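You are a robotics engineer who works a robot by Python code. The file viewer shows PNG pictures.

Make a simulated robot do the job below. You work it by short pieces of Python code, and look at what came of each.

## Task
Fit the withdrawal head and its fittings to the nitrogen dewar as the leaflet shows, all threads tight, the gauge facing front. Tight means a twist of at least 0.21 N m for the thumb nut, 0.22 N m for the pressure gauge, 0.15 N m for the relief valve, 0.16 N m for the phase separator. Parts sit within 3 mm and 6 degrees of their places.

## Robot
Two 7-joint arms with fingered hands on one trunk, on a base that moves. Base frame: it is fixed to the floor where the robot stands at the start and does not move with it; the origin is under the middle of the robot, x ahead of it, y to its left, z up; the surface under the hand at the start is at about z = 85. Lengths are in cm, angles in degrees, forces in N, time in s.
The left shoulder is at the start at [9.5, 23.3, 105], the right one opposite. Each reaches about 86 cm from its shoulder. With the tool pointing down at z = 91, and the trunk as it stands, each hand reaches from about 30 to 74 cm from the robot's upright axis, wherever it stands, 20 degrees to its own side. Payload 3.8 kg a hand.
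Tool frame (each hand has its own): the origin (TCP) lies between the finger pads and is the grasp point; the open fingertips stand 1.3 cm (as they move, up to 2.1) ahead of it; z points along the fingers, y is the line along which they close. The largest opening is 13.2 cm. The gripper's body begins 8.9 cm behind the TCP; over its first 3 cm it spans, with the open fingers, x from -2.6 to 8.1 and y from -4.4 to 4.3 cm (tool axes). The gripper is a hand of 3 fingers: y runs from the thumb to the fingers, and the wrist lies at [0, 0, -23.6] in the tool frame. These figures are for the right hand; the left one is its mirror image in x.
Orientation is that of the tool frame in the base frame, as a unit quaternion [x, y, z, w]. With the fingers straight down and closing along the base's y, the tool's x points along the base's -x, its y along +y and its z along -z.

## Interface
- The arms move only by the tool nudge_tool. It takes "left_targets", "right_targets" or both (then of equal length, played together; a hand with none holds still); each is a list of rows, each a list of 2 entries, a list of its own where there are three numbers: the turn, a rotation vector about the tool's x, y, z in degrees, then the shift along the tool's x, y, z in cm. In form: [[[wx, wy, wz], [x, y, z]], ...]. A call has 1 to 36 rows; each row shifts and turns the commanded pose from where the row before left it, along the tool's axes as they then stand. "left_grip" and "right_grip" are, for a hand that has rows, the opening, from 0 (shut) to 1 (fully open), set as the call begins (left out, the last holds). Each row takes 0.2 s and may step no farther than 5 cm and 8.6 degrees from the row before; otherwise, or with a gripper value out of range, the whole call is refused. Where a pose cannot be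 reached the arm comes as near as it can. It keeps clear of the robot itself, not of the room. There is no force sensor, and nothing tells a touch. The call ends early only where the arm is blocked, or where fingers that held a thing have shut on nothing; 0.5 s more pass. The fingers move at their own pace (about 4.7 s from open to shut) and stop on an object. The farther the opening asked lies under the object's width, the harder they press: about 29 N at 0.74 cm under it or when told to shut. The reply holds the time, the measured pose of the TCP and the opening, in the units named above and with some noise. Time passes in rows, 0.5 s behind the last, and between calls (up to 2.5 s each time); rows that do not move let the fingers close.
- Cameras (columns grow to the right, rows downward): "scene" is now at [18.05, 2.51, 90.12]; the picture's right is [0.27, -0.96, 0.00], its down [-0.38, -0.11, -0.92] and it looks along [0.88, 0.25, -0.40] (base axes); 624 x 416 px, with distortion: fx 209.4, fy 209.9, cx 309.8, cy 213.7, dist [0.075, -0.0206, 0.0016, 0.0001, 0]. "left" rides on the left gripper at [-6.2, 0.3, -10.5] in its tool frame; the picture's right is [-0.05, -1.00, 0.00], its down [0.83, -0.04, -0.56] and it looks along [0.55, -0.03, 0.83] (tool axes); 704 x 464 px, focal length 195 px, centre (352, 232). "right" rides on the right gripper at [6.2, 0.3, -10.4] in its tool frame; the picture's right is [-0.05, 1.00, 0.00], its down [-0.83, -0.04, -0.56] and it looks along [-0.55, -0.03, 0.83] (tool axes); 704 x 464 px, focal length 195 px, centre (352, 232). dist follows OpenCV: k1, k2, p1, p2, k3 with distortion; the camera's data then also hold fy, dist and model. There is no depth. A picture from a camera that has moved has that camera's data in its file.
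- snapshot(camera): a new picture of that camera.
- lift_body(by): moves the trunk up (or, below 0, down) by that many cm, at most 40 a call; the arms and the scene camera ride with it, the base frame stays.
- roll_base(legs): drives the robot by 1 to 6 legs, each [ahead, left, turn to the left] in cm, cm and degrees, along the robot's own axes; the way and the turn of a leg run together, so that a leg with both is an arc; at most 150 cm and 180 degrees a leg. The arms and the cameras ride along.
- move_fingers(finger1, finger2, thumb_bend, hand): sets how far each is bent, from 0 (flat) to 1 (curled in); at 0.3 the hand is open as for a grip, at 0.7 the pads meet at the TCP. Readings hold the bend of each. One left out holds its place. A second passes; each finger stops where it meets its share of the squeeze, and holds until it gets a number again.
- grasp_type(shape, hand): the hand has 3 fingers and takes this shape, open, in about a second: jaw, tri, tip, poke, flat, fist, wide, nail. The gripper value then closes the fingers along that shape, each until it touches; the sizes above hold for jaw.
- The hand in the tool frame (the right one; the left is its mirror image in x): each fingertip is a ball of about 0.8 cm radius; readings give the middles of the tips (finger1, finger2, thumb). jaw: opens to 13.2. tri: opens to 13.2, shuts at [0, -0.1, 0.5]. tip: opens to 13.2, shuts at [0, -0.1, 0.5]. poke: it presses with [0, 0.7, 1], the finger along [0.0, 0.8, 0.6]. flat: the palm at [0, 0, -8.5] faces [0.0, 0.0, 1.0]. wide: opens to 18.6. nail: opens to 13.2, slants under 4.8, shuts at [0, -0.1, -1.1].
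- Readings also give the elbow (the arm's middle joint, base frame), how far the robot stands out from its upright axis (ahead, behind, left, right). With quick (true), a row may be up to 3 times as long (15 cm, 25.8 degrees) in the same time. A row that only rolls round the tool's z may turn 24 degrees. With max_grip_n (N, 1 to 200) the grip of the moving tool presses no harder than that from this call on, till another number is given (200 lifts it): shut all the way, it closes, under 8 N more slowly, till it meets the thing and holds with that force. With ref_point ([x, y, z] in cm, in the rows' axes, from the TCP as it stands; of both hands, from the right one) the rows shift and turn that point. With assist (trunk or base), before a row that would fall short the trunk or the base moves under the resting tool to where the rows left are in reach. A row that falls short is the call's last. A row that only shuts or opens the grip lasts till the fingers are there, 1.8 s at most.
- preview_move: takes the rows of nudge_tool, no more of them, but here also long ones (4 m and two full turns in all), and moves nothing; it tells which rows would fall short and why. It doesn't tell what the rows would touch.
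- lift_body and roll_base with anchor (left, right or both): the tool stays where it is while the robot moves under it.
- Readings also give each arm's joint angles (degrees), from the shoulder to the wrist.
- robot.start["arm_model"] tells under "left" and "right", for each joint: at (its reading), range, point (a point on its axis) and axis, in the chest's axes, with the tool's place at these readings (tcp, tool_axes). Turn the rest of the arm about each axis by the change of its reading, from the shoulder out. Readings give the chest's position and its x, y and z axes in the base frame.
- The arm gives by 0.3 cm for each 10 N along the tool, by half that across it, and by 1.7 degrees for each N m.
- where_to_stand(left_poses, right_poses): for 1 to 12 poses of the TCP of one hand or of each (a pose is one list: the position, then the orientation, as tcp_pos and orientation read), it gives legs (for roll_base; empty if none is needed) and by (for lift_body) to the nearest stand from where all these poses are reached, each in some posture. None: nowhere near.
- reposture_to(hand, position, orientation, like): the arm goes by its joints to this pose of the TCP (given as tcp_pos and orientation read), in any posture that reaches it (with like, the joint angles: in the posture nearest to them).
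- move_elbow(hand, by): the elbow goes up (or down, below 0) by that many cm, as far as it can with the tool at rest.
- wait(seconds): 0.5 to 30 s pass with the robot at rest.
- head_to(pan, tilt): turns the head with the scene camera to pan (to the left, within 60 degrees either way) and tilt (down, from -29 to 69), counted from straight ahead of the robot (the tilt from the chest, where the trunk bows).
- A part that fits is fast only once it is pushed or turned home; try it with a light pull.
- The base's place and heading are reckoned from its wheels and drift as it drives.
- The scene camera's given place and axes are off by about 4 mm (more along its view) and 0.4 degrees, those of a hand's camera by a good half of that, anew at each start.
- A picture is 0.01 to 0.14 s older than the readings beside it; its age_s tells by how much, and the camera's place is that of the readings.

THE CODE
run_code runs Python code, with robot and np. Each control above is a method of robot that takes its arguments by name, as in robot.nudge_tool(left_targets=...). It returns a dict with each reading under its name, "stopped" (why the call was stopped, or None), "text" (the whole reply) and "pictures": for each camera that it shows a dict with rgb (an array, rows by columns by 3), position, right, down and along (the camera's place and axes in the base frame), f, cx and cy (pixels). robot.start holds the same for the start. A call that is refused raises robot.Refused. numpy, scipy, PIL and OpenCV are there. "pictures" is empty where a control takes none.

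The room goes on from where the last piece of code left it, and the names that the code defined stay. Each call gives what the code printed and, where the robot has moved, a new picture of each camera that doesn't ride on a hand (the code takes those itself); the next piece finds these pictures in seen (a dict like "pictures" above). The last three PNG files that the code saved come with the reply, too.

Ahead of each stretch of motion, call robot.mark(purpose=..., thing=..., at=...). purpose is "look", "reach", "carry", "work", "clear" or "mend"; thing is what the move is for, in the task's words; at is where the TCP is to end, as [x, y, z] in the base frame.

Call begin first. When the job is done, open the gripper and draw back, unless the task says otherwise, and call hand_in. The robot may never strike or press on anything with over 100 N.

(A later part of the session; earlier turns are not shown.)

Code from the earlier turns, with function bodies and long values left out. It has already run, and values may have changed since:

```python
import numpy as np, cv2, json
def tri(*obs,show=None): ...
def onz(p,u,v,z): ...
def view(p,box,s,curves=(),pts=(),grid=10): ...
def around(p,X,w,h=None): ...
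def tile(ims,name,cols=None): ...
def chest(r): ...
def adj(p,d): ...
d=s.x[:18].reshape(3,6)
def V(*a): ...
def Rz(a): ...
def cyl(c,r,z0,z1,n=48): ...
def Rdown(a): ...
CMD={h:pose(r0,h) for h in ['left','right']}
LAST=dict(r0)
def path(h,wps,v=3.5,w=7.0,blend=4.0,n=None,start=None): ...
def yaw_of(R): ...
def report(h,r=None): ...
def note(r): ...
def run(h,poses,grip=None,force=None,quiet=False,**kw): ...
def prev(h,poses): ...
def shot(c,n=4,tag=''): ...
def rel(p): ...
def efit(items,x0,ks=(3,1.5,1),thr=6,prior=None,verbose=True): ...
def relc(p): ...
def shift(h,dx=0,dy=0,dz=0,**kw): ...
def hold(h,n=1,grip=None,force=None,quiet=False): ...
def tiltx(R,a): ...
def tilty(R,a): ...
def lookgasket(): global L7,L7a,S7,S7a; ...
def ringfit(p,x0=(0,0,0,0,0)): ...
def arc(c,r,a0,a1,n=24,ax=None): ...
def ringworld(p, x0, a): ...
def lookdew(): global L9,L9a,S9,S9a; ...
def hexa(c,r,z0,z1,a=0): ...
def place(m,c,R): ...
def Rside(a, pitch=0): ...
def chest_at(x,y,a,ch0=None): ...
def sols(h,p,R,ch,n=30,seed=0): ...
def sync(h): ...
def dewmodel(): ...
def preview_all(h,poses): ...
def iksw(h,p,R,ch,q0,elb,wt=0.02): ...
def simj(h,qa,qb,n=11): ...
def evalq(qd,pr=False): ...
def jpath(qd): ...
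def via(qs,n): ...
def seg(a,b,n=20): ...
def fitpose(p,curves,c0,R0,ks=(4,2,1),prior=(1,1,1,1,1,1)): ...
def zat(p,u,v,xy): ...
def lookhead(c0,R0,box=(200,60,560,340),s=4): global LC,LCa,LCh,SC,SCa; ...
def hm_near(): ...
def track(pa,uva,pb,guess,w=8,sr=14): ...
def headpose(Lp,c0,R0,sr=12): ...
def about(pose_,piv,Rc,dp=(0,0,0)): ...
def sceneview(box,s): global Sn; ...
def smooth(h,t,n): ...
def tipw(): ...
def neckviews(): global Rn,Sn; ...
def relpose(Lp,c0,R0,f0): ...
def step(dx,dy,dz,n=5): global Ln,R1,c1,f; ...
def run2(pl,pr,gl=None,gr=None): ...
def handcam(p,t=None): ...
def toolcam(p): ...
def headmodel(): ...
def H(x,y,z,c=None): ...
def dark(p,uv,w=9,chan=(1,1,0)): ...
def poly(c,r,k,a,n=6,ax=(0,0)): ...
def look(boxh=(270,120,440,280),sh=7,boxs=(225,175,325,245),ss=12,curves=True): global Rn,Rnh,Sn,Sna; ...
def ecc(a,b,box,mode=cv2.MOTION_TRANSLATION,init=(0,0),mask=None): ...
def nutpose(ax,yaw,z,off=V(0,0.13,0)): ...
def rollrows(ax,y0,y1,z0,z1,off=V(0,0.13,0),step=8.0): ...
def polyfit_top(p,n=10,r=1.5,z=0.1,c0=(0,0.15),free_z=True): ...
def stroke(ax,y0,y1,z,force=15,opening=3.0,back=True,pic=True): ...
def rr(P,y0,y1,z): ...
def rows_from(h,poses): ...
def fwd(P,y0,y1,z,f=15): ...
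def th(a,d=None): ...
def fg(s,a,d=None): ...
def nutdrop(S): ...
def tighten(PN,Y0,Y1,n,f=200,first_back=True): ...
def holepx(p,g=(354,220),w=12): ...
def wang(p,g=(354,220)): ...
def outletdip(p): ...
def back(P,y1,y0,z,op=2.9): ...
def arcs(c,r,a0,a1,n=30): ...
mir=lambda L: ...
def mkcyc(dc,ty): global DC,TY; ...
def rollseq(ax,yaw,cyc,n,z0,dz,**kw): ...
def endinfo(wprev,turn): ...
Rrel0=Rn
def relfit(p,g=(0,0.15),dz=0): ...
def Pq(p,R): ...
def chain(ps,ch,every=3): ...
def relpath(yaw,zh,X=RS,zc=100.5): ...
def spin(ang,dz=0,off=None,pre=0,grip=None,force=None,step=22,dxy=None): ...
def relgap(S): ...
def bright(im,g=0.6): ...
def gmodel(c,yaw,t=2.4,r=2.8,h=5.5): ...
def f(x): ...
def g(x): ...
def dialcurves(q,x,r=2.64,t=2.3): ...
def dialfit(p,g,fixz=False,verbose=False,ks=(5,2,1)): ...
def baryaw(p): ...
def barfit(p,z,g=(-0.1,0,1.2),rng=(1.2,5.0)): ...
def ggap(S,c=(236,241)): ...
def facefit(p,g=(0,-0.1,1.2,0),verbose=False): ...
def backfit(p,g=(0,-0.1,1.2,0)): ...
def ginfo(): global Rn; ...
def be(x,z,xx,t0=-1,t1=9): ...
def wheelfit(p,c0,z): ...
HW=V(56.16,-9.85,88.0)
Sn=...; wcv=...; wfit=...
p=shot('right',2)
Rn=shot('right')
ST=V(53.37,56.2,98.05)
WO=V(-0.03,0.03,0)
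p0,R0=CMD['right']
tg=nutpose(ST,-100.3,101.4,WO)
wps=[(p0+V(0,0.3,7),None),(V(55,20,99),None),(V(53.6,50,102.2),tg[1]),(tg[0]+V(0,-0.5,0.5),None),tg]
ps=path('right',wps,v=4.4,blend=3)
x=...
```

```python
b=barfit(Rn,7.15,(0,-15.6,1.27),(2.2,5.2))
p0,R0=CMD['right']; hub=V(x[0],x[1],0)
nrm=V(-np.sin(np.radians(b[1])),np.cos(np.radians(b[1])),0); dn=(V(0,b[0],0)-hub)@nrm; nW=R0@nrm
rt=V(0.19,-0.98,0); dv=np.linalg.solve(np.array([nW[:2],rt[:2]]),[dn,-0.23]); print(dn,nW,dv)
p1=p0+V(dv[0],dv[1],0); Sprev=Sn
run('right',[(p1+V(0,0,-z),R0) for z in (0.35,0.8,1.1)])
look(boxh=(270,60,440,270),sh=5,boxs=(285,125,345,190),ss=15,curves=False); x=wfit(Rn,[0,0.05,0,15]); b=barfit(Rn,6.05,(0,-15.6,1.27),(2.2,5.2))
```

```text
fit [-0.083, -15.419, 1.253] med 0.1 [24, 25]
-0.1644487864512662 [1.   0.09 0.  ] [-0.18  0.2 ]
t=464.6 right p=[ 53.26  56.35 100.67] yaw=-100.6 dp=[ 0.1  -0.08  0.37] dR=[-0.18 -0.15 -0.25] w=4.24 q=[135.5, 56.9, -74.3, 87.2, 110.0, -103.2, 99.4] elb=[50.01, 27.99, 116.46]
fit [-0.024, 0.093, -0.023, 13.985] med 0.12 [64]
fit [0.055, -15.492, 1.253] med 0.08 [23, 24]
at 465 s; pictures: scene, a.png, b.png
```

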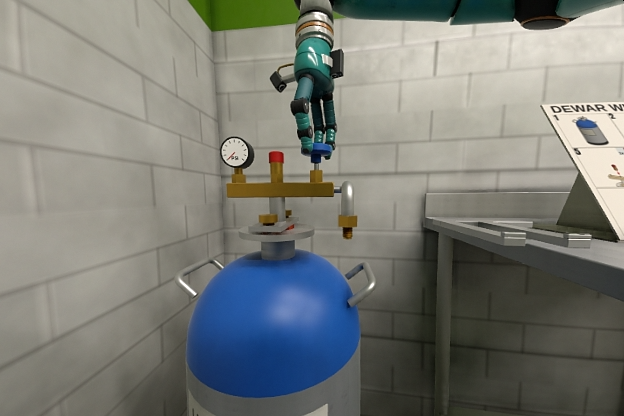

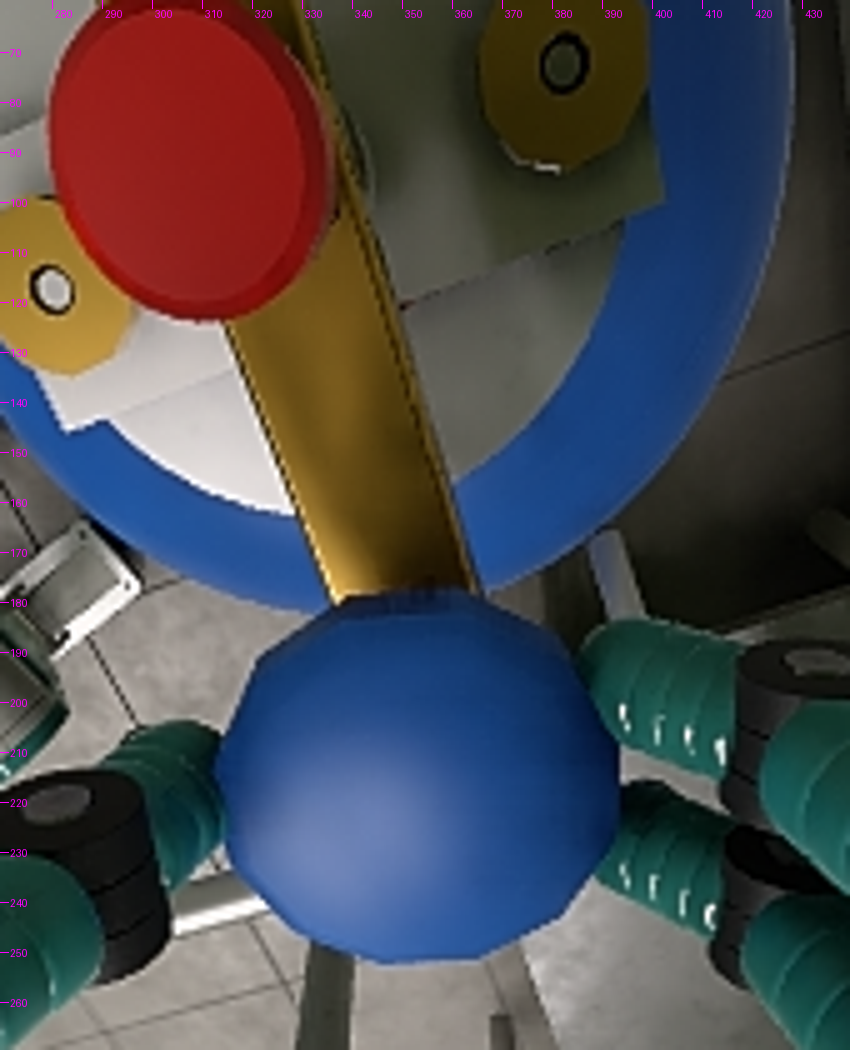

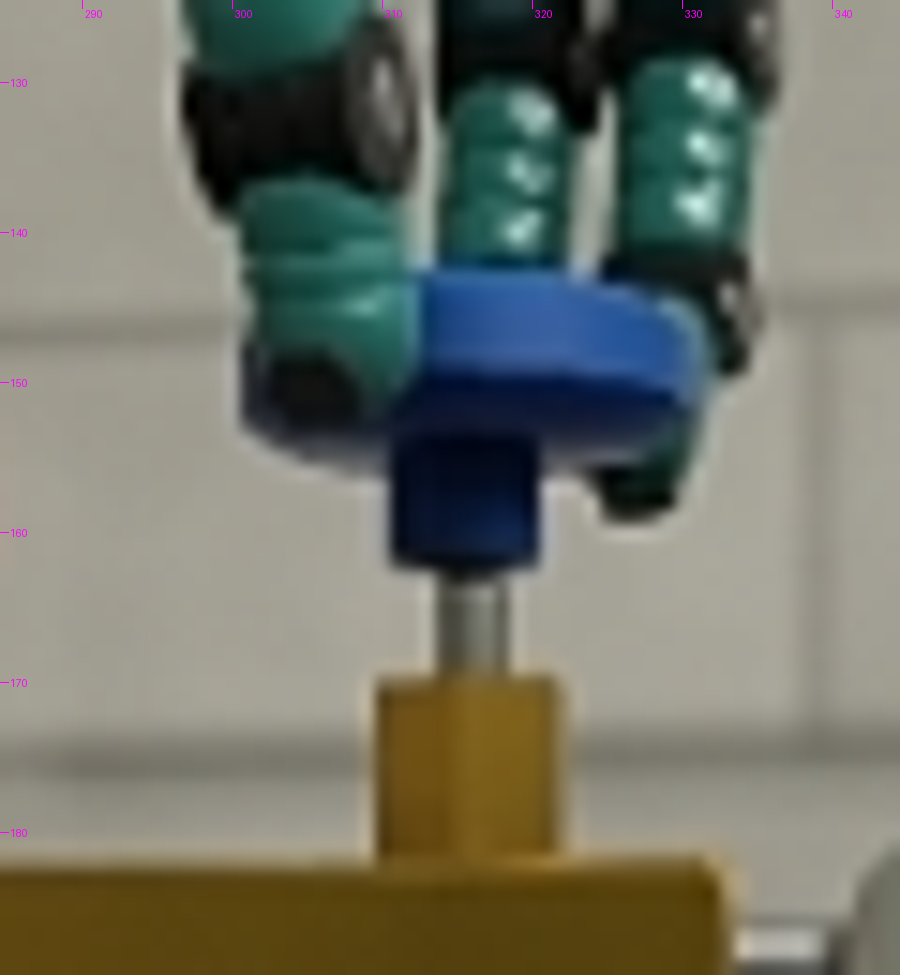

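```python
robot.mark(purpose='work',thing='handwheel',at=[53.3,56.3,99.2])
p0,R0=CMD['right']; p1=p0+V(-0.01,-0.08,0); Sprev=Sn; Zw=p0[2]
run('right',[(p1+V(0,0,-z),R0) for z in (0.15,0.45,0.8,1.15,1.4)],force=200)
look(boxh=(270,150,440,290),sh=6,boxs=(285,125,345,190),ss=15,curves=False); x=wfit(Rn,[0,0.05,0,15]); print(LAST['right_fingertips'])
```

```text
t=465.9 right p=[53.28 56.32 99.38] yaw=-100.6 dp=[ 0.13 -0.03  0.48] dR=[ 0.15 -0.18 -0.25] w=4.23 q=[134.1, 57.4, -74.3, 88.9, 109.2, -101.8, 100.0] elb=[50.05, 27.22, 115.94]
fit [-0.03, 0.106, -0.054, 13.821] med 0.14 [66]
[[1.2, 2.83, 0.47], [-1.24, 3.03, 0.45], [0.04, -2.91, 0.4]]
at 466 s; pictures: scene, a.png, b.png
```

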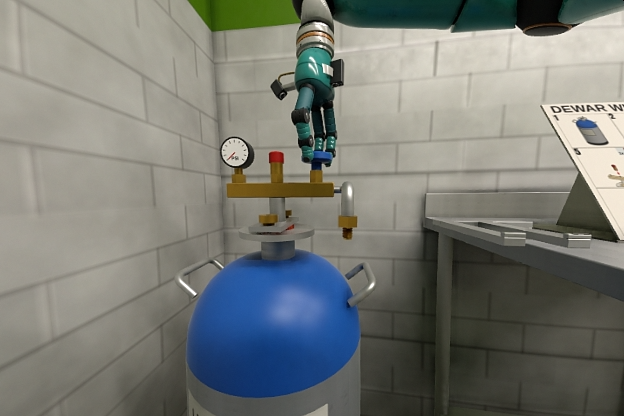

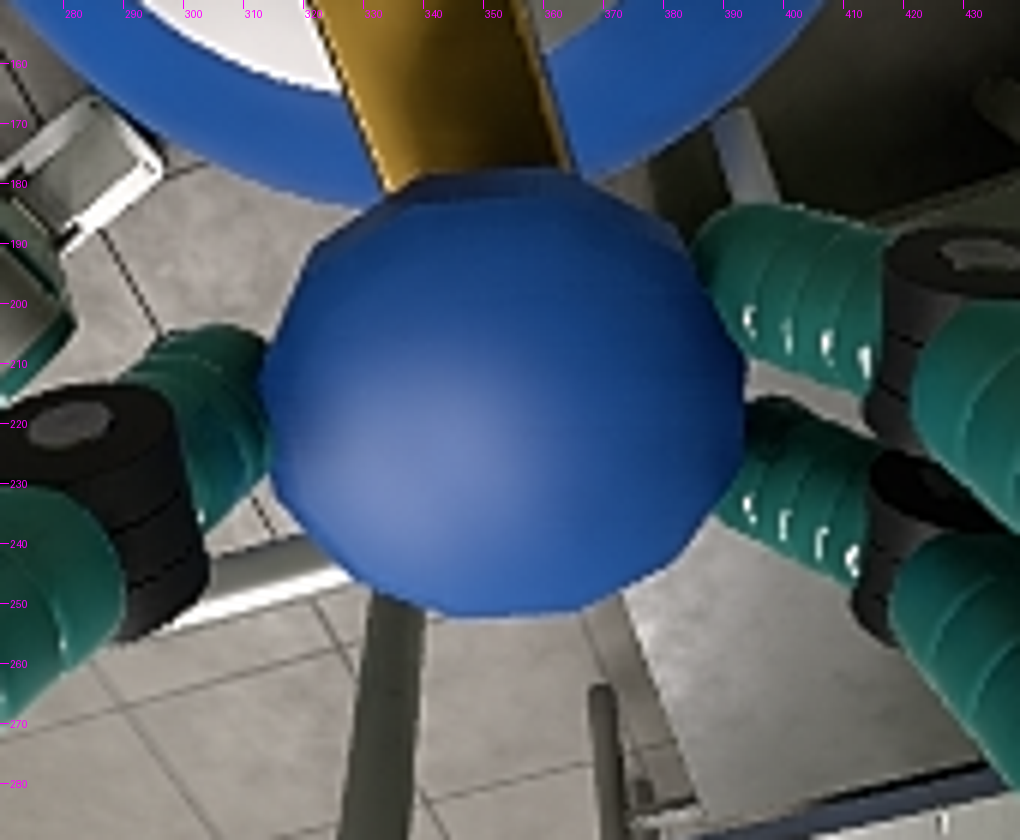

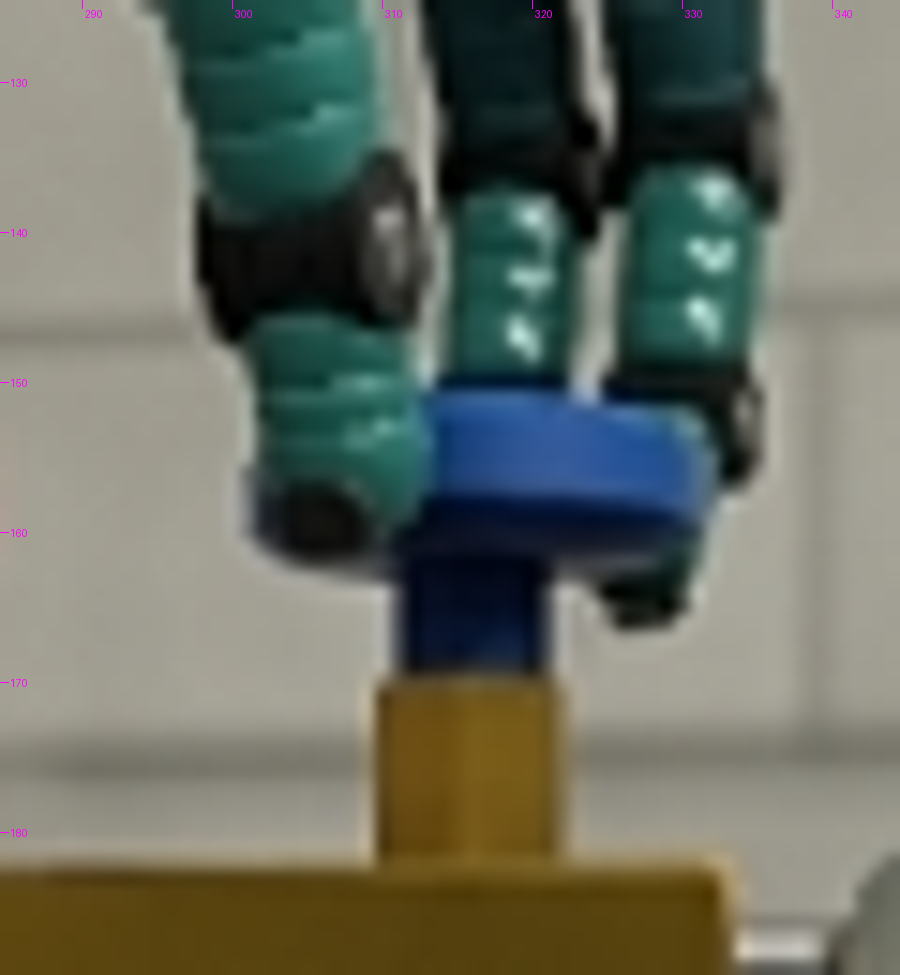

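```python
p0,R0=CMD['right']; Sw0=Sn
def wheelz(S):
    a=ecc(Sw0,S,(262,172,365,245))[0]; w=ecc(Sw0,S,(313,149,333,167),init=tuple(a))[0]; h=ecc(Sw0,S,(292,60,340,130),init=tuple(a))[0]; f=ecc(Sw0,S,(238,229,318,262))[0]
    return 'wheel %.3f hand %.3f bar %.3f (cm down)'%((w-a)[1]/6,(h-a)[1]/6,(a-f)[1]/6)
run('right',[(p0+V(0,0,-z),R0) for z in (0.25,0.5,0.5)]); S1=shot('scene',3); print(wheelz(S1)); wfit(shot('right',2),[0,0.1,0,14])
run('right',[(p0+V(0,0,z),R0) for z in (-0.1,0.3)]); S2=shot('scene',3); print(wheelz(S2)); wfit(shot('right',2),[0,0.1,0,14])
tile([view(p,(295,135,340,185),10) for p in (Sw0,S1,S2)],'a.png',3)
```

```text
t=466.5 right p=[53.41 56.37 99.18] yaw=-100.7 dp=[0.26 0.02 0.78] dR=[ 0.21 -0.43 -0.41] w=4.26 q=[134.0, 57.4, -74.3, 89.2, 108.9, -101.6, 100.2] elb=[50.26, 27.46, 115.64]
wheel 0.098 hand 0.151 bar -0.017 (cm down)
fit [-0.014, 0.134, -0.11, 14.296] med 0.12 [64]
t=468.4 right p=[53.32 56.4  99.41] yaw=-100.6 dp=[0.17 0.05 0.21] dR=[-0.09 -0.07 -0.25] w=4.26 q=[134.1, 57.3, -74.3, 88.9, 109.1, -102.0, 100.1] elb=[49.85, 27.62, 115.93]
wheel 0.069 hand 0.051 bar -0.031 (cm down)
fit [-0.026, 0.12, -0.014, 14.129] med 0.14 [64]
at 469 s; pictures: scene, a.png
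```

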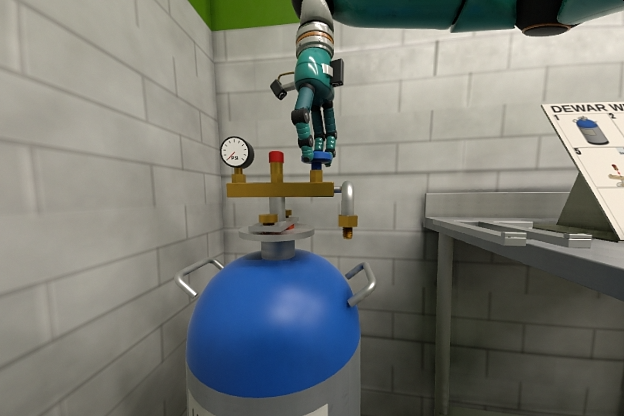

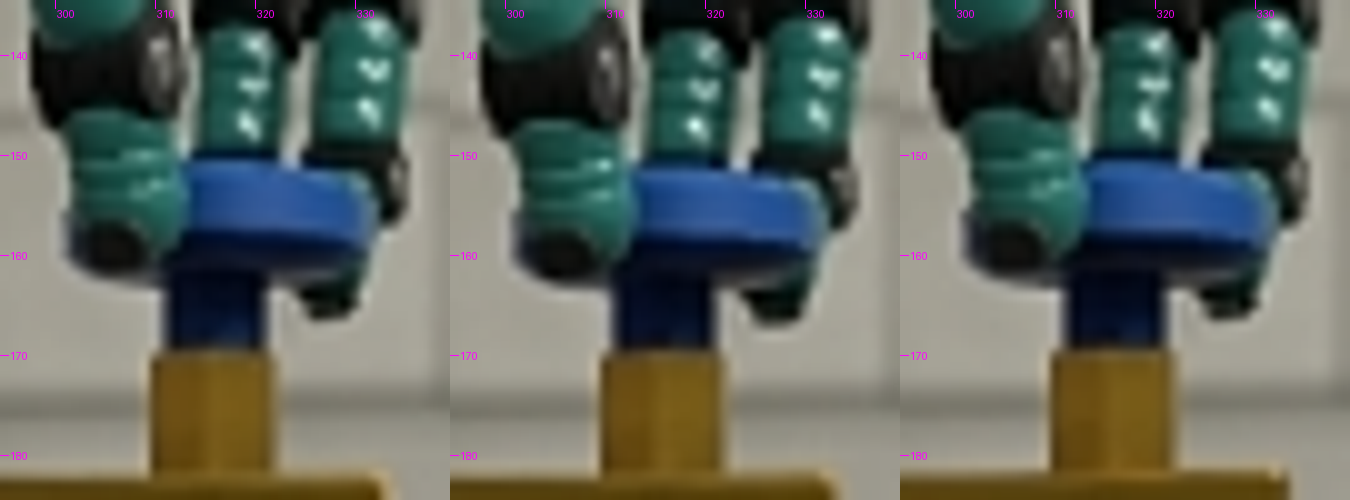

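```python
SP=V(46.9,-3.95,90.8)
print(onz(handcam(Rrel0),465.5,128.5,92.45))
robot.mark(purpose='reach',thing='phase separator',at=SP.tolist())
CMD['right']=(CMD['right'][0]+V(0.08,0,0.25),CMD['right'][1]); p0,R0=CMD['right']; s1=(p0+V(0,0,-0.2),R0)
wps=[(p0+V(0,-0.2,3.0),None),(V(52.5,42,101),None),(V(48.5,5,99),None),(SP+V(0,0.5,6.3),None),(SP+V(0,0,5.5),None)]
ps=[s1,s1]+path('right',wps,v=4.5,blend=2.5,start=s1); print(len(ps))
if prev('right',ps):
    run('right',ps,grip=5.6)
    Rn=shot('right'); Rs0=Rn; Sn=shot('scene'); Sna=adj(Sn,d[0])
    view(handcam(Rn),(300,140,410,240),9,cyl(SP,1.5,85.55,90.95)+hexa(SP,1.385,90.95,92.45,6.3)).save('a.png'); view(Sn,(205,125,375,255),7).save('b.png')
    print([onz(Sna,u,v,85.0) for u,v in ((430,222),(520,250),(620,281))])
```

```text
[46.83 -4.18 92.45]
18
right hand would fall short: row 18 (row 18: joint 2, 6 at its end (1 is at the shoulder); short by 0.9 cm and 0.0 degrees; another posture of the arm reaches the last pose; with assist the robot looks for a place from which the rows are in reach)
at 470 s; pictures: scene
```

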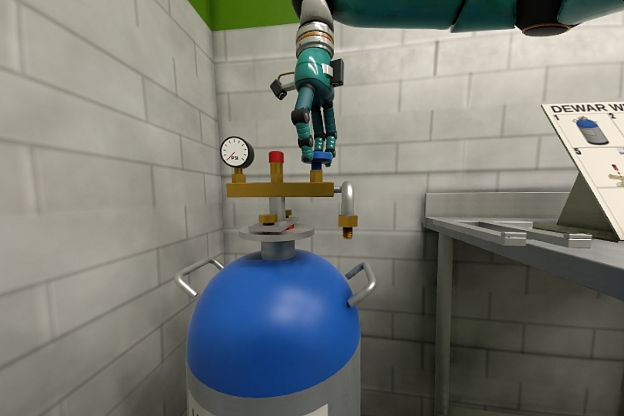

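```python
SP=V(46.8,-4.05,90.8); ch=chest(LAST); OX=V(37.67,49.91,88.4)
def seppath(yaw,zh=4.2,xm=53):
    f=lambda k:Rdown(-100.3+(yaw+100.3)*k)
    wps=[(p0+V(0,-0.2,3.0),None),(V(53.5,44,100.5),f(0.15)),(V(xm,14,96.5),f(0.7)),(SP+V(0,0,zh),f(1))]
    return [s1,s1]+path('right',wps,v=4.5,blend=2.5,start=s1)
for yaw in (-100,-60,-130):
    ps=seppath(yaw); R=Rdown(yaw); print(yaw,len(ps))
    prev('right',ps+[(SP,R),(SP+V(0,0,3),R),(V(42,20,92),Rdown((yaw-15)/2)),(V(33.3,42,88),Rdown(-15)),(V(34,49.5,86.5),Rdown(-15)),(V(37.67,49.9,86.5),Rdown(-38)),(V(37.67,49.9,87.5),Rdown(64))])
chain(seppath(-100)+[(SP,Rdown(-100))],ch)
```

```text
-100 19
right hand would fall short: row 18, 19, 20, 21, 22, 23, 24, 25, 26 (row 18: joint 2, 6 at its end (1 is at the shoulder); short by 0.8 cm and 0.0 degrees; another posture of the arm reaches the last pose; with assist the robot looks for a place from which the rows are in reach)
-60 19
right hand would fall short: row 18, 19, 20, 21, 22, 23, 24, 25, 26 (row 18: joint 2, 6 at its end (1 is at the shoulder); short by 0.8 cm and 0.0 degrees; another posture of the arm reaches the last pose; with assist the robot looks for a place from which the rows are in reach)
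-130 19
right hand would fall short: row 18, 19, 20, 21, 22, 23, 24, 25, 26 (row 18: joint 2, 6 at its end (1 is at the shoulder); short by 0.9 cm and 0.0 degrees; another posture of the arm reaches the last pose; with assist the robot looks for a place from which the rows are in reach)
    [53.23 56.35 99.25] [ 134.   57.  -74.   89.  109. -102.  100.] 0.0
    [ 53.27  54.32 102.16] [ 136.   60.  -73.   89.  111. -105.   99.] 0.0
    [ 53.46  41.83 100.21] [ 131.   82.  -71.  107.  114. -104.   94.] 0.0
    [53.25 29.29 98.54] [ 126.  105.  -70.  116.  115. -104.   80.] 0.0
    [53.05 16.76 96.87] [ 122.  124.  -74.  116.  112. -102.   57.] 0.0
    [49.8   4.7  95.73] [ 122.  141.  -80.  111.  109. -103.   35.] 0.0
    [46.8  -4.05 95.  ] [ 133.  145.  -87.  100.   99. -113.   20.] 1.49
    [46.8  -4.05 90.8 ] [ 130.  145.  -94.  102.   99. -104.   21.] 2.34
at 473 s; pictures: scene
```

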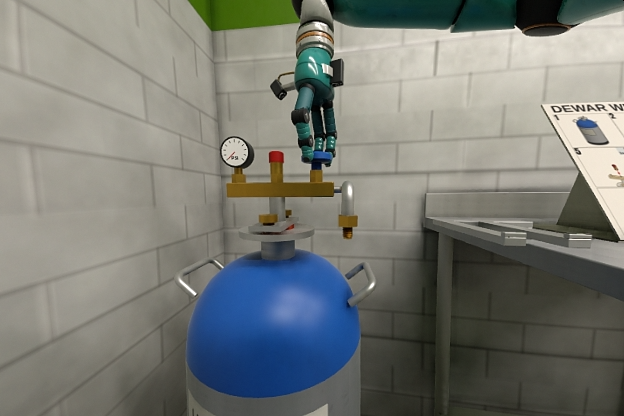

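```python
b0=V(*LAST['robot x, y, heading'][:2],0)
for dh in (-12,-16):
    Rb_=Rz(dh); ch2=(b0+Rb_@(ch[0]-b0),Rb_@ch[1]); st=(b0+Rb_@(p0+V(0,0,3)-b0),Rb_@R0); print(dh,st[0])
    ps=path('right',[(V(52,14,97),Rdown(-100)),(SP+V(0,0,4.5),None),(SP,None),(SP+V(0,0,3),None),(V(42,20,92),Rdown(-60)),(V(33.3,42,88),Rdown(-15)),(V(34,49.5,86.5),Rdown(-15)),(V(37.67,49.9,86.5),Rdown(-38)),(V(37.67,49.9,87.5),Rdown(64)),(V(33,49.5,87.5),Rdown(10)),(V(30,35,92),Rdown(10))],v=4.5,blend=1,start=st)
    chain(ps,ch2,5)
```

```text
-12 [ 54.83  45.23 102.45]
    [ 54.67  43.49 102.15] [ 136.   60.  -73.   88.  111. -105.   98.] 0.0
    [52.77 22.52 98.49] [ 126.   95.  -70.  109.  112. -104.   73.] 0.0
    [48.26  1.01 95.78] [ 118.  126.  -76.  107.  109. -100.   33.] 0.0
    [45.03  4.81 93.14] [119. 130. -79. 120. 110. -95.  27.] 0.0
    [40.19 24.57 91.17] [124. 105. -72. 141. 114. -90.  39.] 0.0
    [33.51 41.51 88.09] [ 101.   47.  -42.  140.  103. -113.   54.] 0.0
    [37.45 49.88 86.5 ] [ 104.   38.  -50.  122.   92. -112.   65.] 0.0
    [37.67 49.9  86.83] [ 104.   38.  -50.  122.   92. -112.   33.] 0.01
    [37.67 49.9  87.17] [ 104.   37.  -49.  121.   92. -113.   -2.] 0.01
    [37.61 49.89 87.5 ] [ 105.   37.  -49.  121.   93. -113.  -35.] 0.01
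    [34.63 49.64 87.5 ] [ 106.   36.  -50.  126.   95. -112.    6.] 0.0
    [31.04 40.   90.45] [ 105.   47.  -39.  142.  111. -113.   34.] 0.48
    [30. 35. 92.] [ 104.   56.  -34.  142.  122. -113.   30.] 2.67
-16 [ 54.84  41.48 102.45]
    [ 54.66  39.74 102.1 ] [ 136.   59.  -73.   88.  111. -105.   97.] 0.0
    [52.5  18.82 97.96] [ 124.   94.  -70.  107.  111. -103.   67.] 0.0
    [47.21 -2.64 95.43] [116. 123. -76. 103. 108. -99.  28.] 0.0
    [44.31  8.44 92.87] [118. 120. -75. 123. 111. -94.  30.] 0.0
    [39.   27.58 90.62] [123.  91. -70. 140. 113. -89.  41.] 0.0
    [33.61 45.29 87.34] [128.  50. -74. 132. 104. -86.  45.] 0.0
    [37.67 49.9  86.55] [128.  44. -77. 119. 102. -86.  55.] 0.01
    [37.67 49.9  86.89] [126.  44. -75. 119. 102. -88.  21.] 0.01
    [37.67 49.9  87.23] [125.  43. -72. 118. 101. -91. -14.] 0.01
    [37.05 49.85 87.5 ] [124.  43. -71. 119. 101. -92. -33.] 0.0
    [34.04 49.59 87.5 ] [127.  42. -73. 124. 103. -89.   8.] 0.0
    [30.35 36.67 91.48] [ 106.   49.  -37.  142.  115. -113.   30.] 0.91
    [30. 35. 92.] [ 106.   52.  -35.  142.  119. -113.   28.] 1.6
at 473 s; pictures: none, as the robot has not moved
```

```python
robot.mark(purpose='clear',thing='handwheel',at=[53.3,56.2,102.5])
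run('right',[s1,s1,s1]+[(p0+V(0,0,z),R0) for z in (0.5,1.9,3.0)],grip=5.8)
Sdone=shot('scene'); Rdone=shot('right'); b_before=LAST['robot x, y, heading']
robot.mark(purpose='reach',thing='phase separator',at=SP.tolist())
r=robot.roll_base(legs=[[0,0,-16]]); note(r); sync('right'); print(r['stopped'],LAST['robot x, y, heading']); report('right')
Sn=shot('scene'); Sna=adj(Sn,d[0]); HD2=V(52.72,63.17,87.98); RH2=Rz(5.0)
tile([view(adj(Sdone,d[0]),(205,125,375,255),6,place(headmodel(),HD2,RH2)),view(Sna,around(Sna,H(-5,-3,6),170,130),6,place(headmodel(),HD2,RH2))],'a.png',1)
print([onz(adj(Sdone,d[0]),u,v,85.0) for u,v in ((430,222),(520,250),(620,281))])
```

```text
t=474.4 right p=[ 53.04  56.41 102.45] yaw=-100.6 dp=[-0.19  0.06  0.  ] dR=[ 0.    0.   -0.32] w=5.77 q=[137.5, 56.4, -74.2, 85.0, 111.2, -104.9, 98.7] elb=[49.59, 28.22, 117.4]
None [1.18, 43.31, 9.2]
t=475.6 right p=[ 54.74  41.24 102.41] yaw=-116.9 dp=[0. 0. 0.] dR=[ 0.06 -0.26 -0.02] w=5.77 q=[137.4, 56.5, -74.2, 85.2, 111.2, -104.8, 98.8] elb=[43.04, 14.95, 117.36]
[array([79.16, 31.11, 85.  ]), array([51.8 , 28.52, 85.  ]), array([41.8 , 27.37, 85.  ])]
at 476 s; pictures: scene, a.png
```

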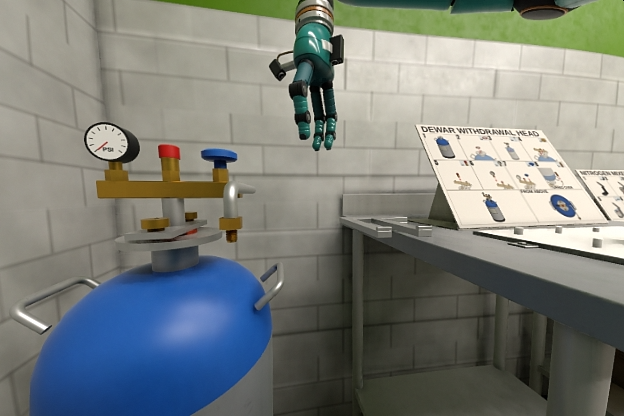

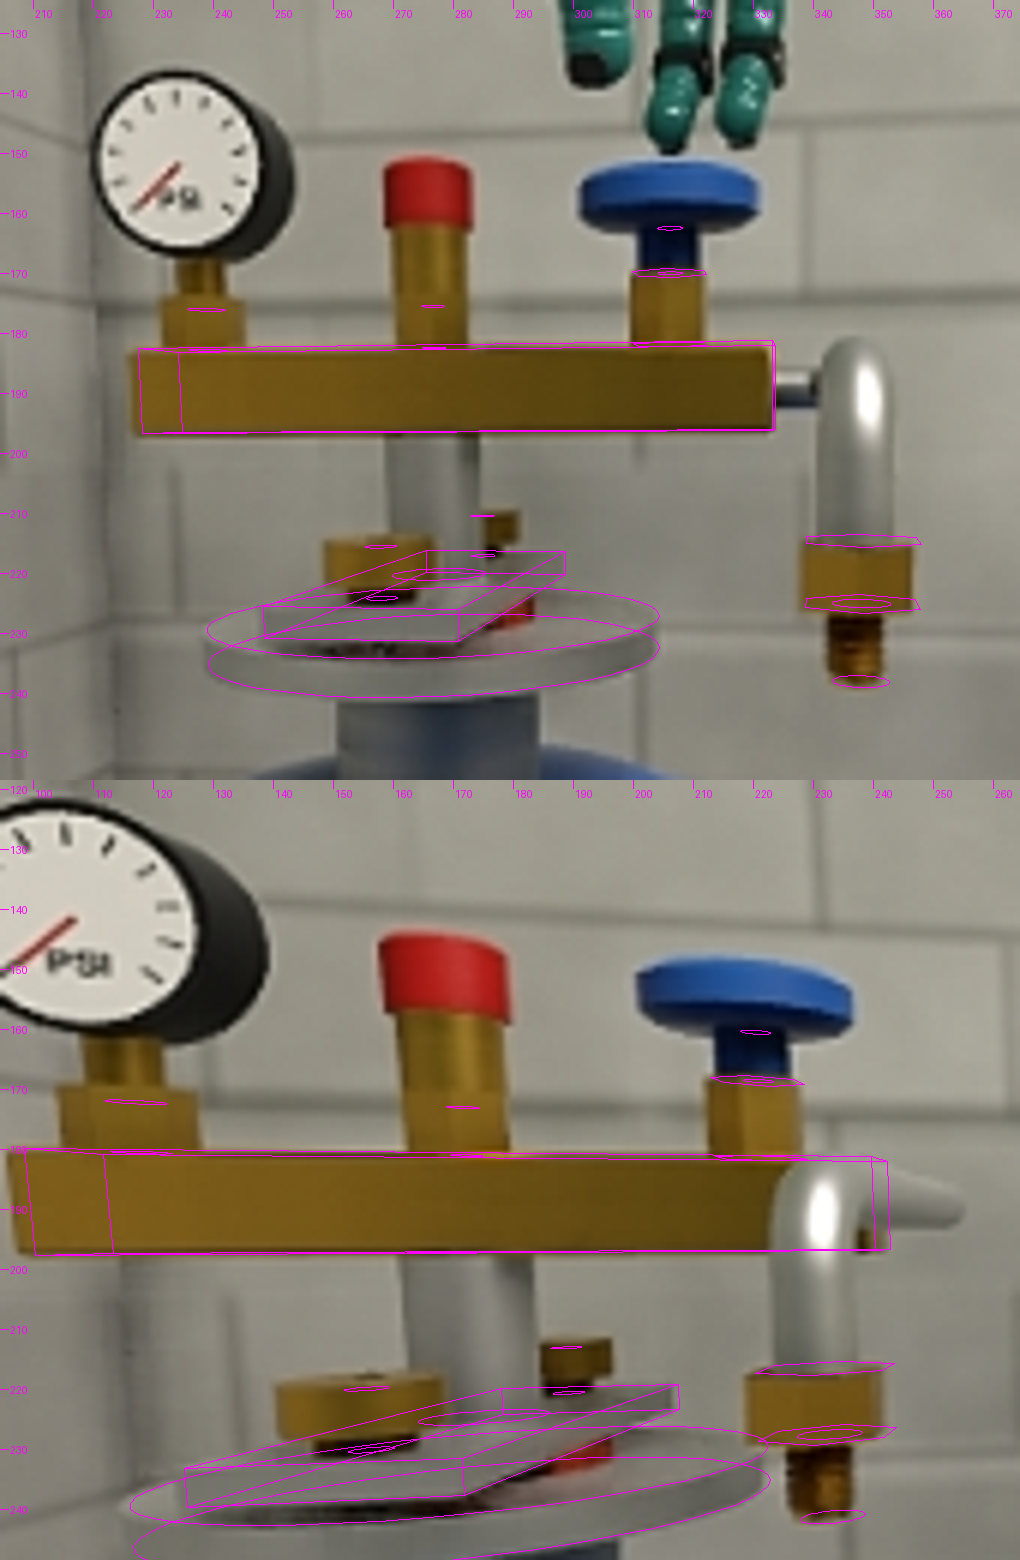

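```python
p0,R0=CMD['right']; CMD['right']=(p0,R0)
ps=path('right',[(V(52,16,97.5),Rdown(-106)),(SP+V(0,1,5),Rdown(-100)),(SP+V(0,0,4.3),None)],v=4.5,blend=3); R=Rdown(-100)
if prev('right',ps+[(SP,R),(SP+V(0,0,3),R),(V(43.5,12,93.8),Rdown(-80)),(V(40,28,93.5),Rdown(-55)),(V(34,40,89),Rdown(-25)),(V(34,49.5,86.5),Rdown(-15)),(V(37.67,49.9,86.5),Rdown(-38)),(V(37.67,49.9,87.5),Rdown(64))]):
    run('right',ps,grip=4.2)
    Rn=shot('right'); Rs0=Rn
    view(handcam(Rn),(300,140,410,240),9,cyl(SP,1.5,85.55,90.95)+hexa(SP,1.385,90.95,92.45,6.3)).save('a.png')
```

```text
every row is in reach
t=478.6 right p=[46.66 -3.99 95.27] yaw=-100.1 dp=[-0.14  0.06  0.17] dR=[-0.09 -0.07 -0.14] w=4.27 q=[118.8, 123.6, -78.8, 101.5, 107.4, -99.3, 25.9] elb=[17.97, -9.14, 113.06]
at 479 s; pictures: scene, a.png
```

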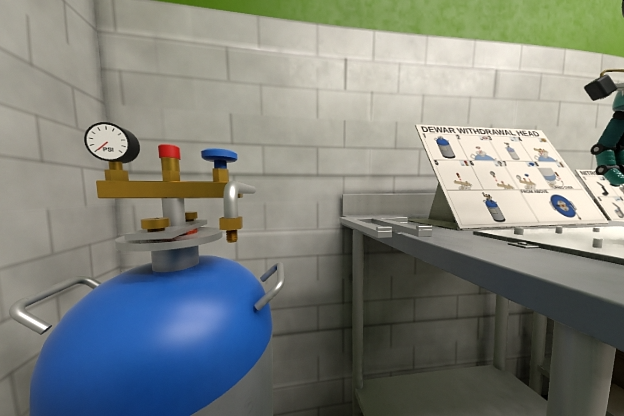

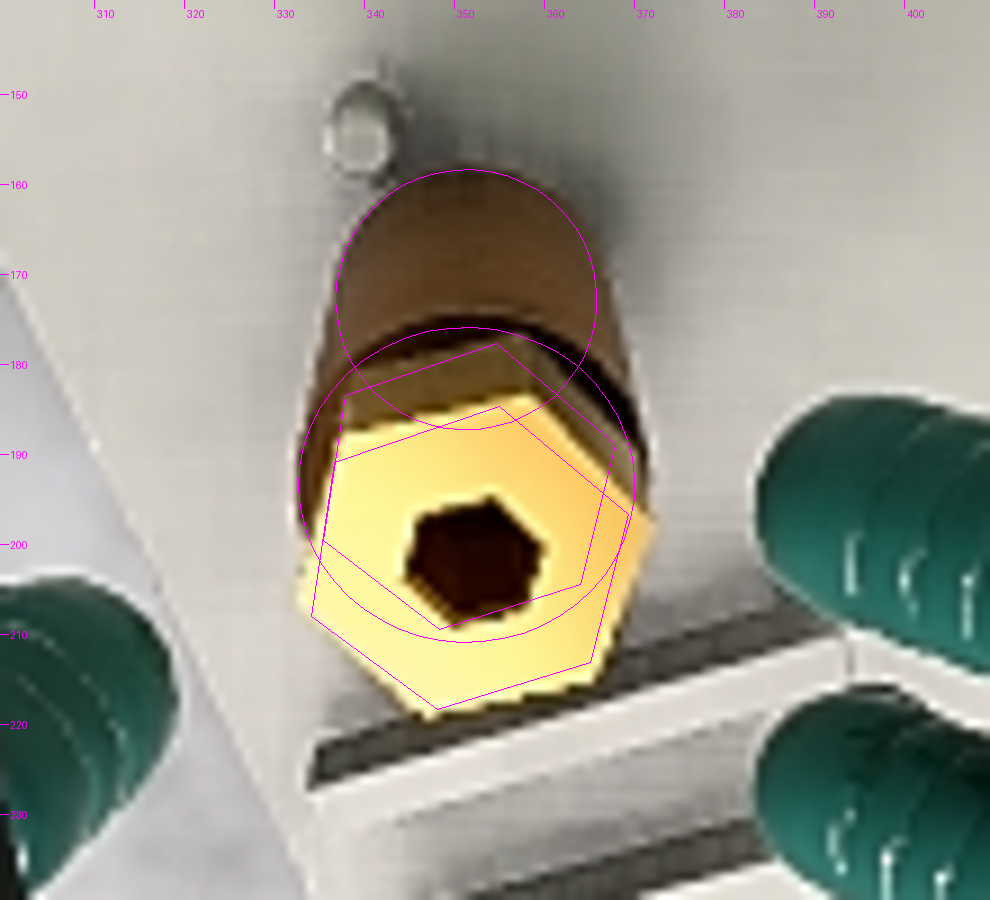

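```python
def hcv(x,r): a=np.radians(x[3]+60*np.arange(7)); P=np.c_[x[0]+r*np.cos(a),x[1]+r*np.sin(a),np.full(7,x[2])]; return np.vstack([np.linspace(P[i],P[i+1],10,endpoint=False) for i in range(6)])
def hfit(p,g,r=1.5,verbose=False,ks=(4,2,1)): return efit([(toolcam(p),lambda x:hcv(x,r))],g,ks=ks,verbose=verbose)
xa=hfit(Rn,[0,0.08,2.75,21],verbose=True)
p0,R0=CMD['right']; run('right',smooth('right',(p0+R0@V(xa[0],xa[1]-0.12,4.4),R0),4),grip=3.5)
Rn=shot('right'); Rs1=Rn; xb=hfit(Rn,[0,0.12,-1.65,xa[3]],verbose=True)
if np.hypot(xb[0],xb[1]-0.12)<0.3:
    p0,R0=CMD['right']; run('right',[(p0+R0@V(xb[0],xb[1]-0.13,0),R0)]*3,grip=0,force=20)
    Rn=shot('right'); Rs2=Rn; xb=hfit(Rn,[0,0.12,-1.65,xa[3]],verbose=True); print(LAST['right_fingertips'])
view(toolcam(Rn),(290,160,420,280),8,[hcv(xb,1.5)]+cyl(V(xb[0],xb[1],0),1.55,xb[2]+1.5,xb[2]+6.9)).save('a.png')
```

```text
fit [0.084, 0.048, 2.513, 19.434] med 0.1 [60]
t=479.9 right p=[46.73 -3.89 90.79] yaw=-100.1 dp=[-0.01  0.06  0.09] dR=[-0.18 -0.15 -0.14] w=3.49 q=[115.1, 124.5, -83.5, 104.9, 106.5, -90.7, 26.0] elb=[16.94, -9.19, 112.98]
fit [-0.048, 0.171, -1.834, 20.324] med 0.1 [59]
t=481.5 right p=[46.67 -3.98 90.71] yaw=-100.1 dp=[-0.11  0.03  0.01] dR=[-0.18 -0.15 -0.14] w=2.43 q=[115.1, 124.6, -83.5, 104.7, 106.6, -90.7, 25.7] elb=[16.94, -9.19, 112.98]
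fit [-0.071, 0.178, -1.788, 20.774] med 0.1 [60]
[[1.23, 1.75, 0.49], [-1.18, 2.09, 0.52], [-0.03, -1.96, 0.39]]
at 482 s; pictures: scene, a.png
```

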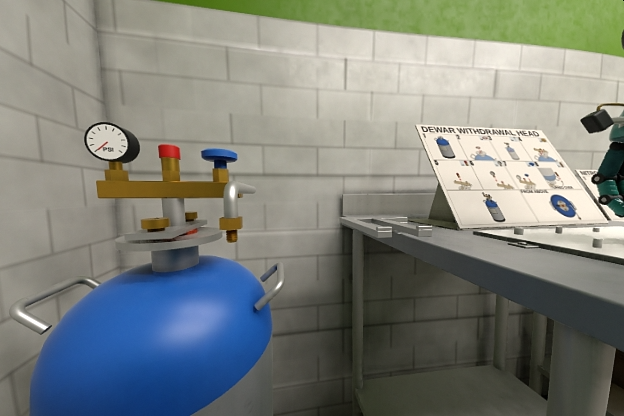

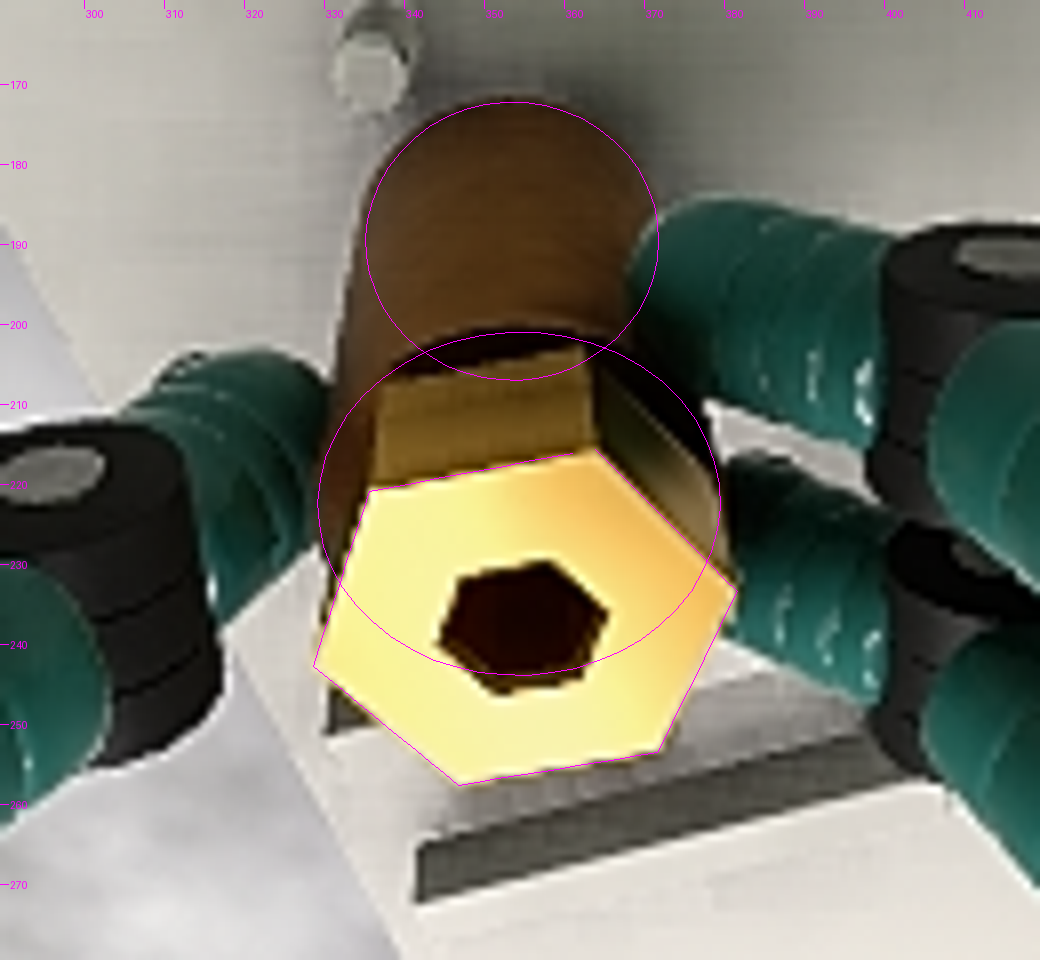

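```python
OX=V(37.67,50.03,88.35); SO=V(-0.06,0.18,0)
robot.mark(purpose='carry',thing='phase separator',at=[37.6,49.9,87.3])
p0,R0=CMD['right']; tg=nutpose(OX+V(-3.5,-0.3,0),-15,86.1,SO)
wps=[(p0+V(0,0,3.8),None),(V(43.5,12,94.2),Rdown(-80)),(V(40,28,93.5),Rdown(-55)),(V(34,41,88.6),Rdown(-25)),(tg[0]+V(-0.4,-2,0.1),Rdown(-16)),tg]
ps=path('right',wps,v=4.2,blend=2.5); print(len(ps))
if prev('right',ps):
    run('right',ps)
    Rn=shot('right'); Sn=shot('scene'); Sna=adj(Sn,d[0]); xb=hfit(Rn,xb,verbose=True)
    view(handcam(Rn),(280,170,460,370),6,place(headmodel(),HD2+V(0,0.12,0),RH2)).save('a.png'); view(Sn,(160,120,310,320),6).save('b.png')
```

```text
17
every row is in reach
t=485.3 right p=[34.24 49.48 85.95] yaw=-15.1 dp=[ 0.17 -0.09 -0.15] dR=[-0.26 -0.2  -0.06] w=2.35 q=[128.4, 41.9, -76.8, 123.6, 101.7, -85.6, 43.8] elb=[45.99, 22.22, 111.48]
fit [-0.168, 0.215, -1.709, 20.261] med 0.21 [57]
at 486 s; pictures: scene, a.png, b.png
```

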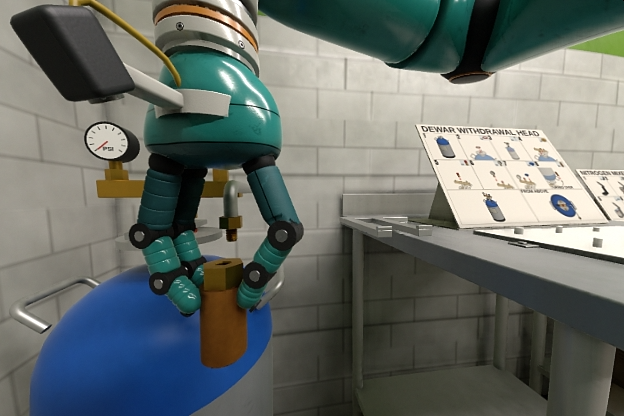

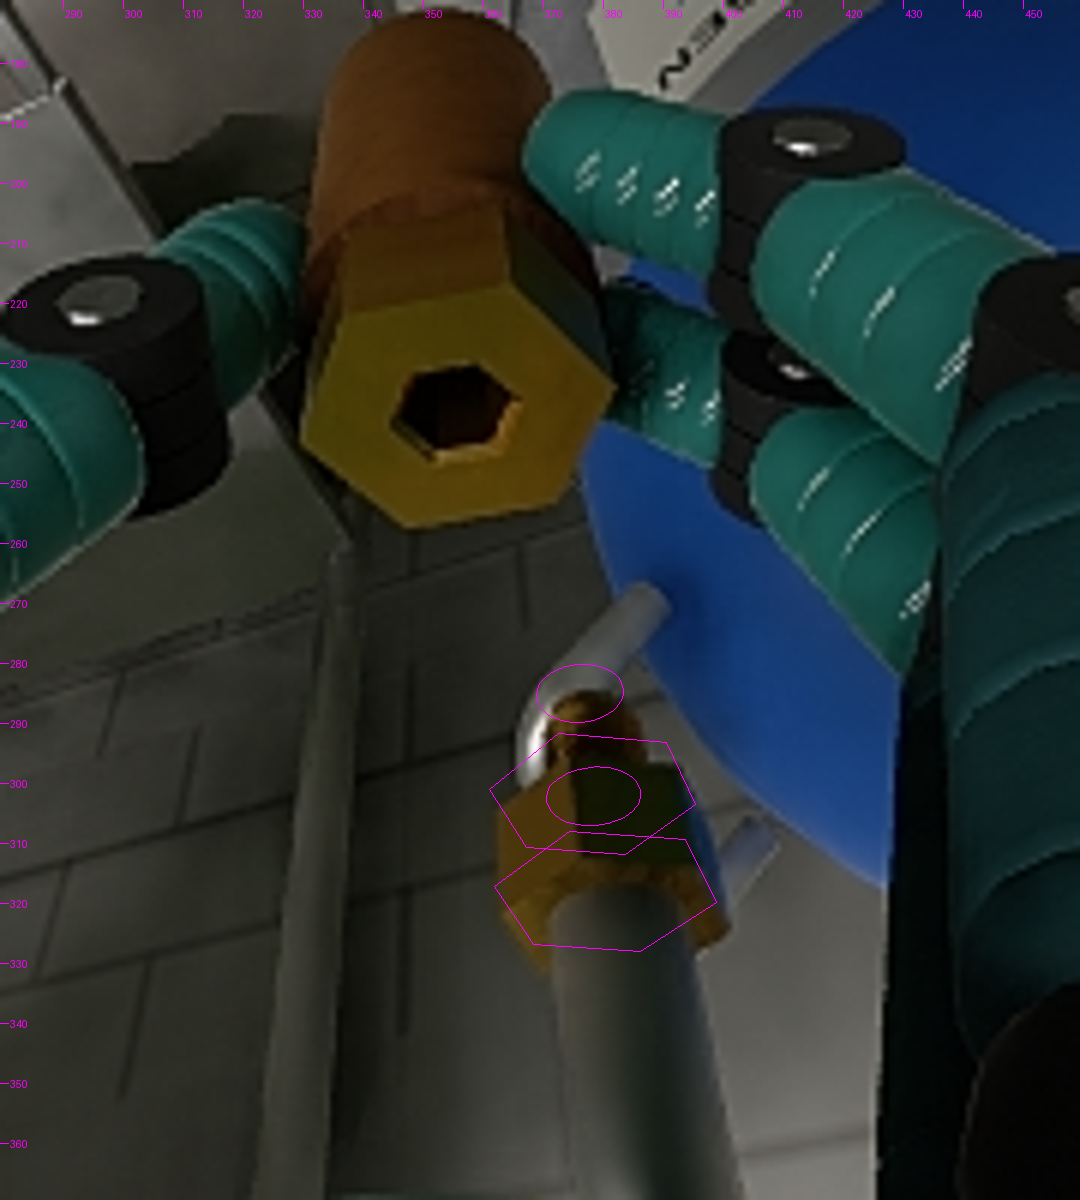

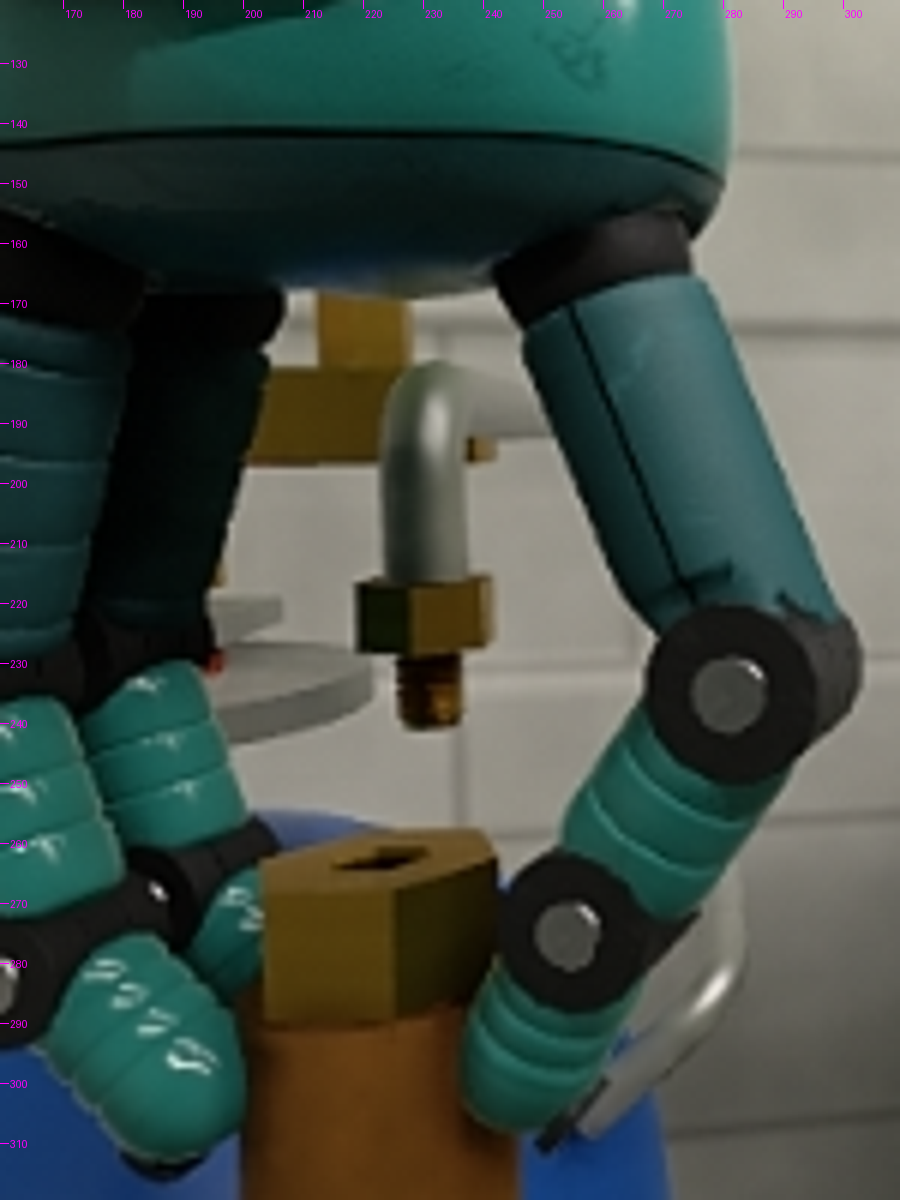

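```python
Rh=handcam(Rn)
hole=tri((Rh,355.5,238.4),(Sna,223,262.5)); tip=tri((Rh,378.3,289.0),(Sna,231.3,240.0)); print(hole,tip)
hole=hole[0] if isinstance(hole,tuple) else hole; tip=tip[0] if isinstance(tip,tuple) else tip
p0,R0=CMD['right']; print('hole in tool',R0.T@(hole-p0),'move',tip-hole)
ht=onz(toolcam(Rn),355.5,238.4,-1.77); tt=onz(toolcam(Rn),378.3,289.0,-1.77-(tip-hole)[2]); print(ht,R0@(tt-ht))
```

```text
[34.45 49.71 87.49] [37.94 50.14 88.47]
hole in tool [-0.34  0.24 -1.39] move [3.48 0.43 0.98]
[-0.1   0.22 -1.77] [3.33 0.38 0.98]
at 486 s; pictures: none, as the robot has not moved
```

```python
SO=V(-0.09,0.21,0); ax0=p0+R0@SO; ax1=ax0+V(3.4,0.4,0)
run('right',[nutpose(ax0+(ax1-ax0)*k,y,p0[2]+0.15*k,SO) for k,y in ((0.15,-15),(0.45,-17),(0.75,-22),(0.93,-30),(1,-36))])
def seplook():
    global Rn,Sn,Sna
    Sn=shot('scene'); Rn=shot('right'); Sna=adj(Sn,d[0])
    bright(view(Rn,(315,205,395,290),12),0.7).save('a.png'); bright(view(Sn,(195,200,270,280),13),0.8).save('b.png')
seplook()
```

```text
t=487.2 right p=[37.53 50.   86.11] yaw=-36.3 dp=[ 0.12 -0.03 -0.14] dR=[-0.07 -0.22 -0.25] w=2.35 q=[128.2, 43.6, -77.8, 118.5, 101.7, -85.6, 58.2] elb=[45.74, 21.35, 111.39]
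at 487 s; pictures: scene, a.png, b.png
```

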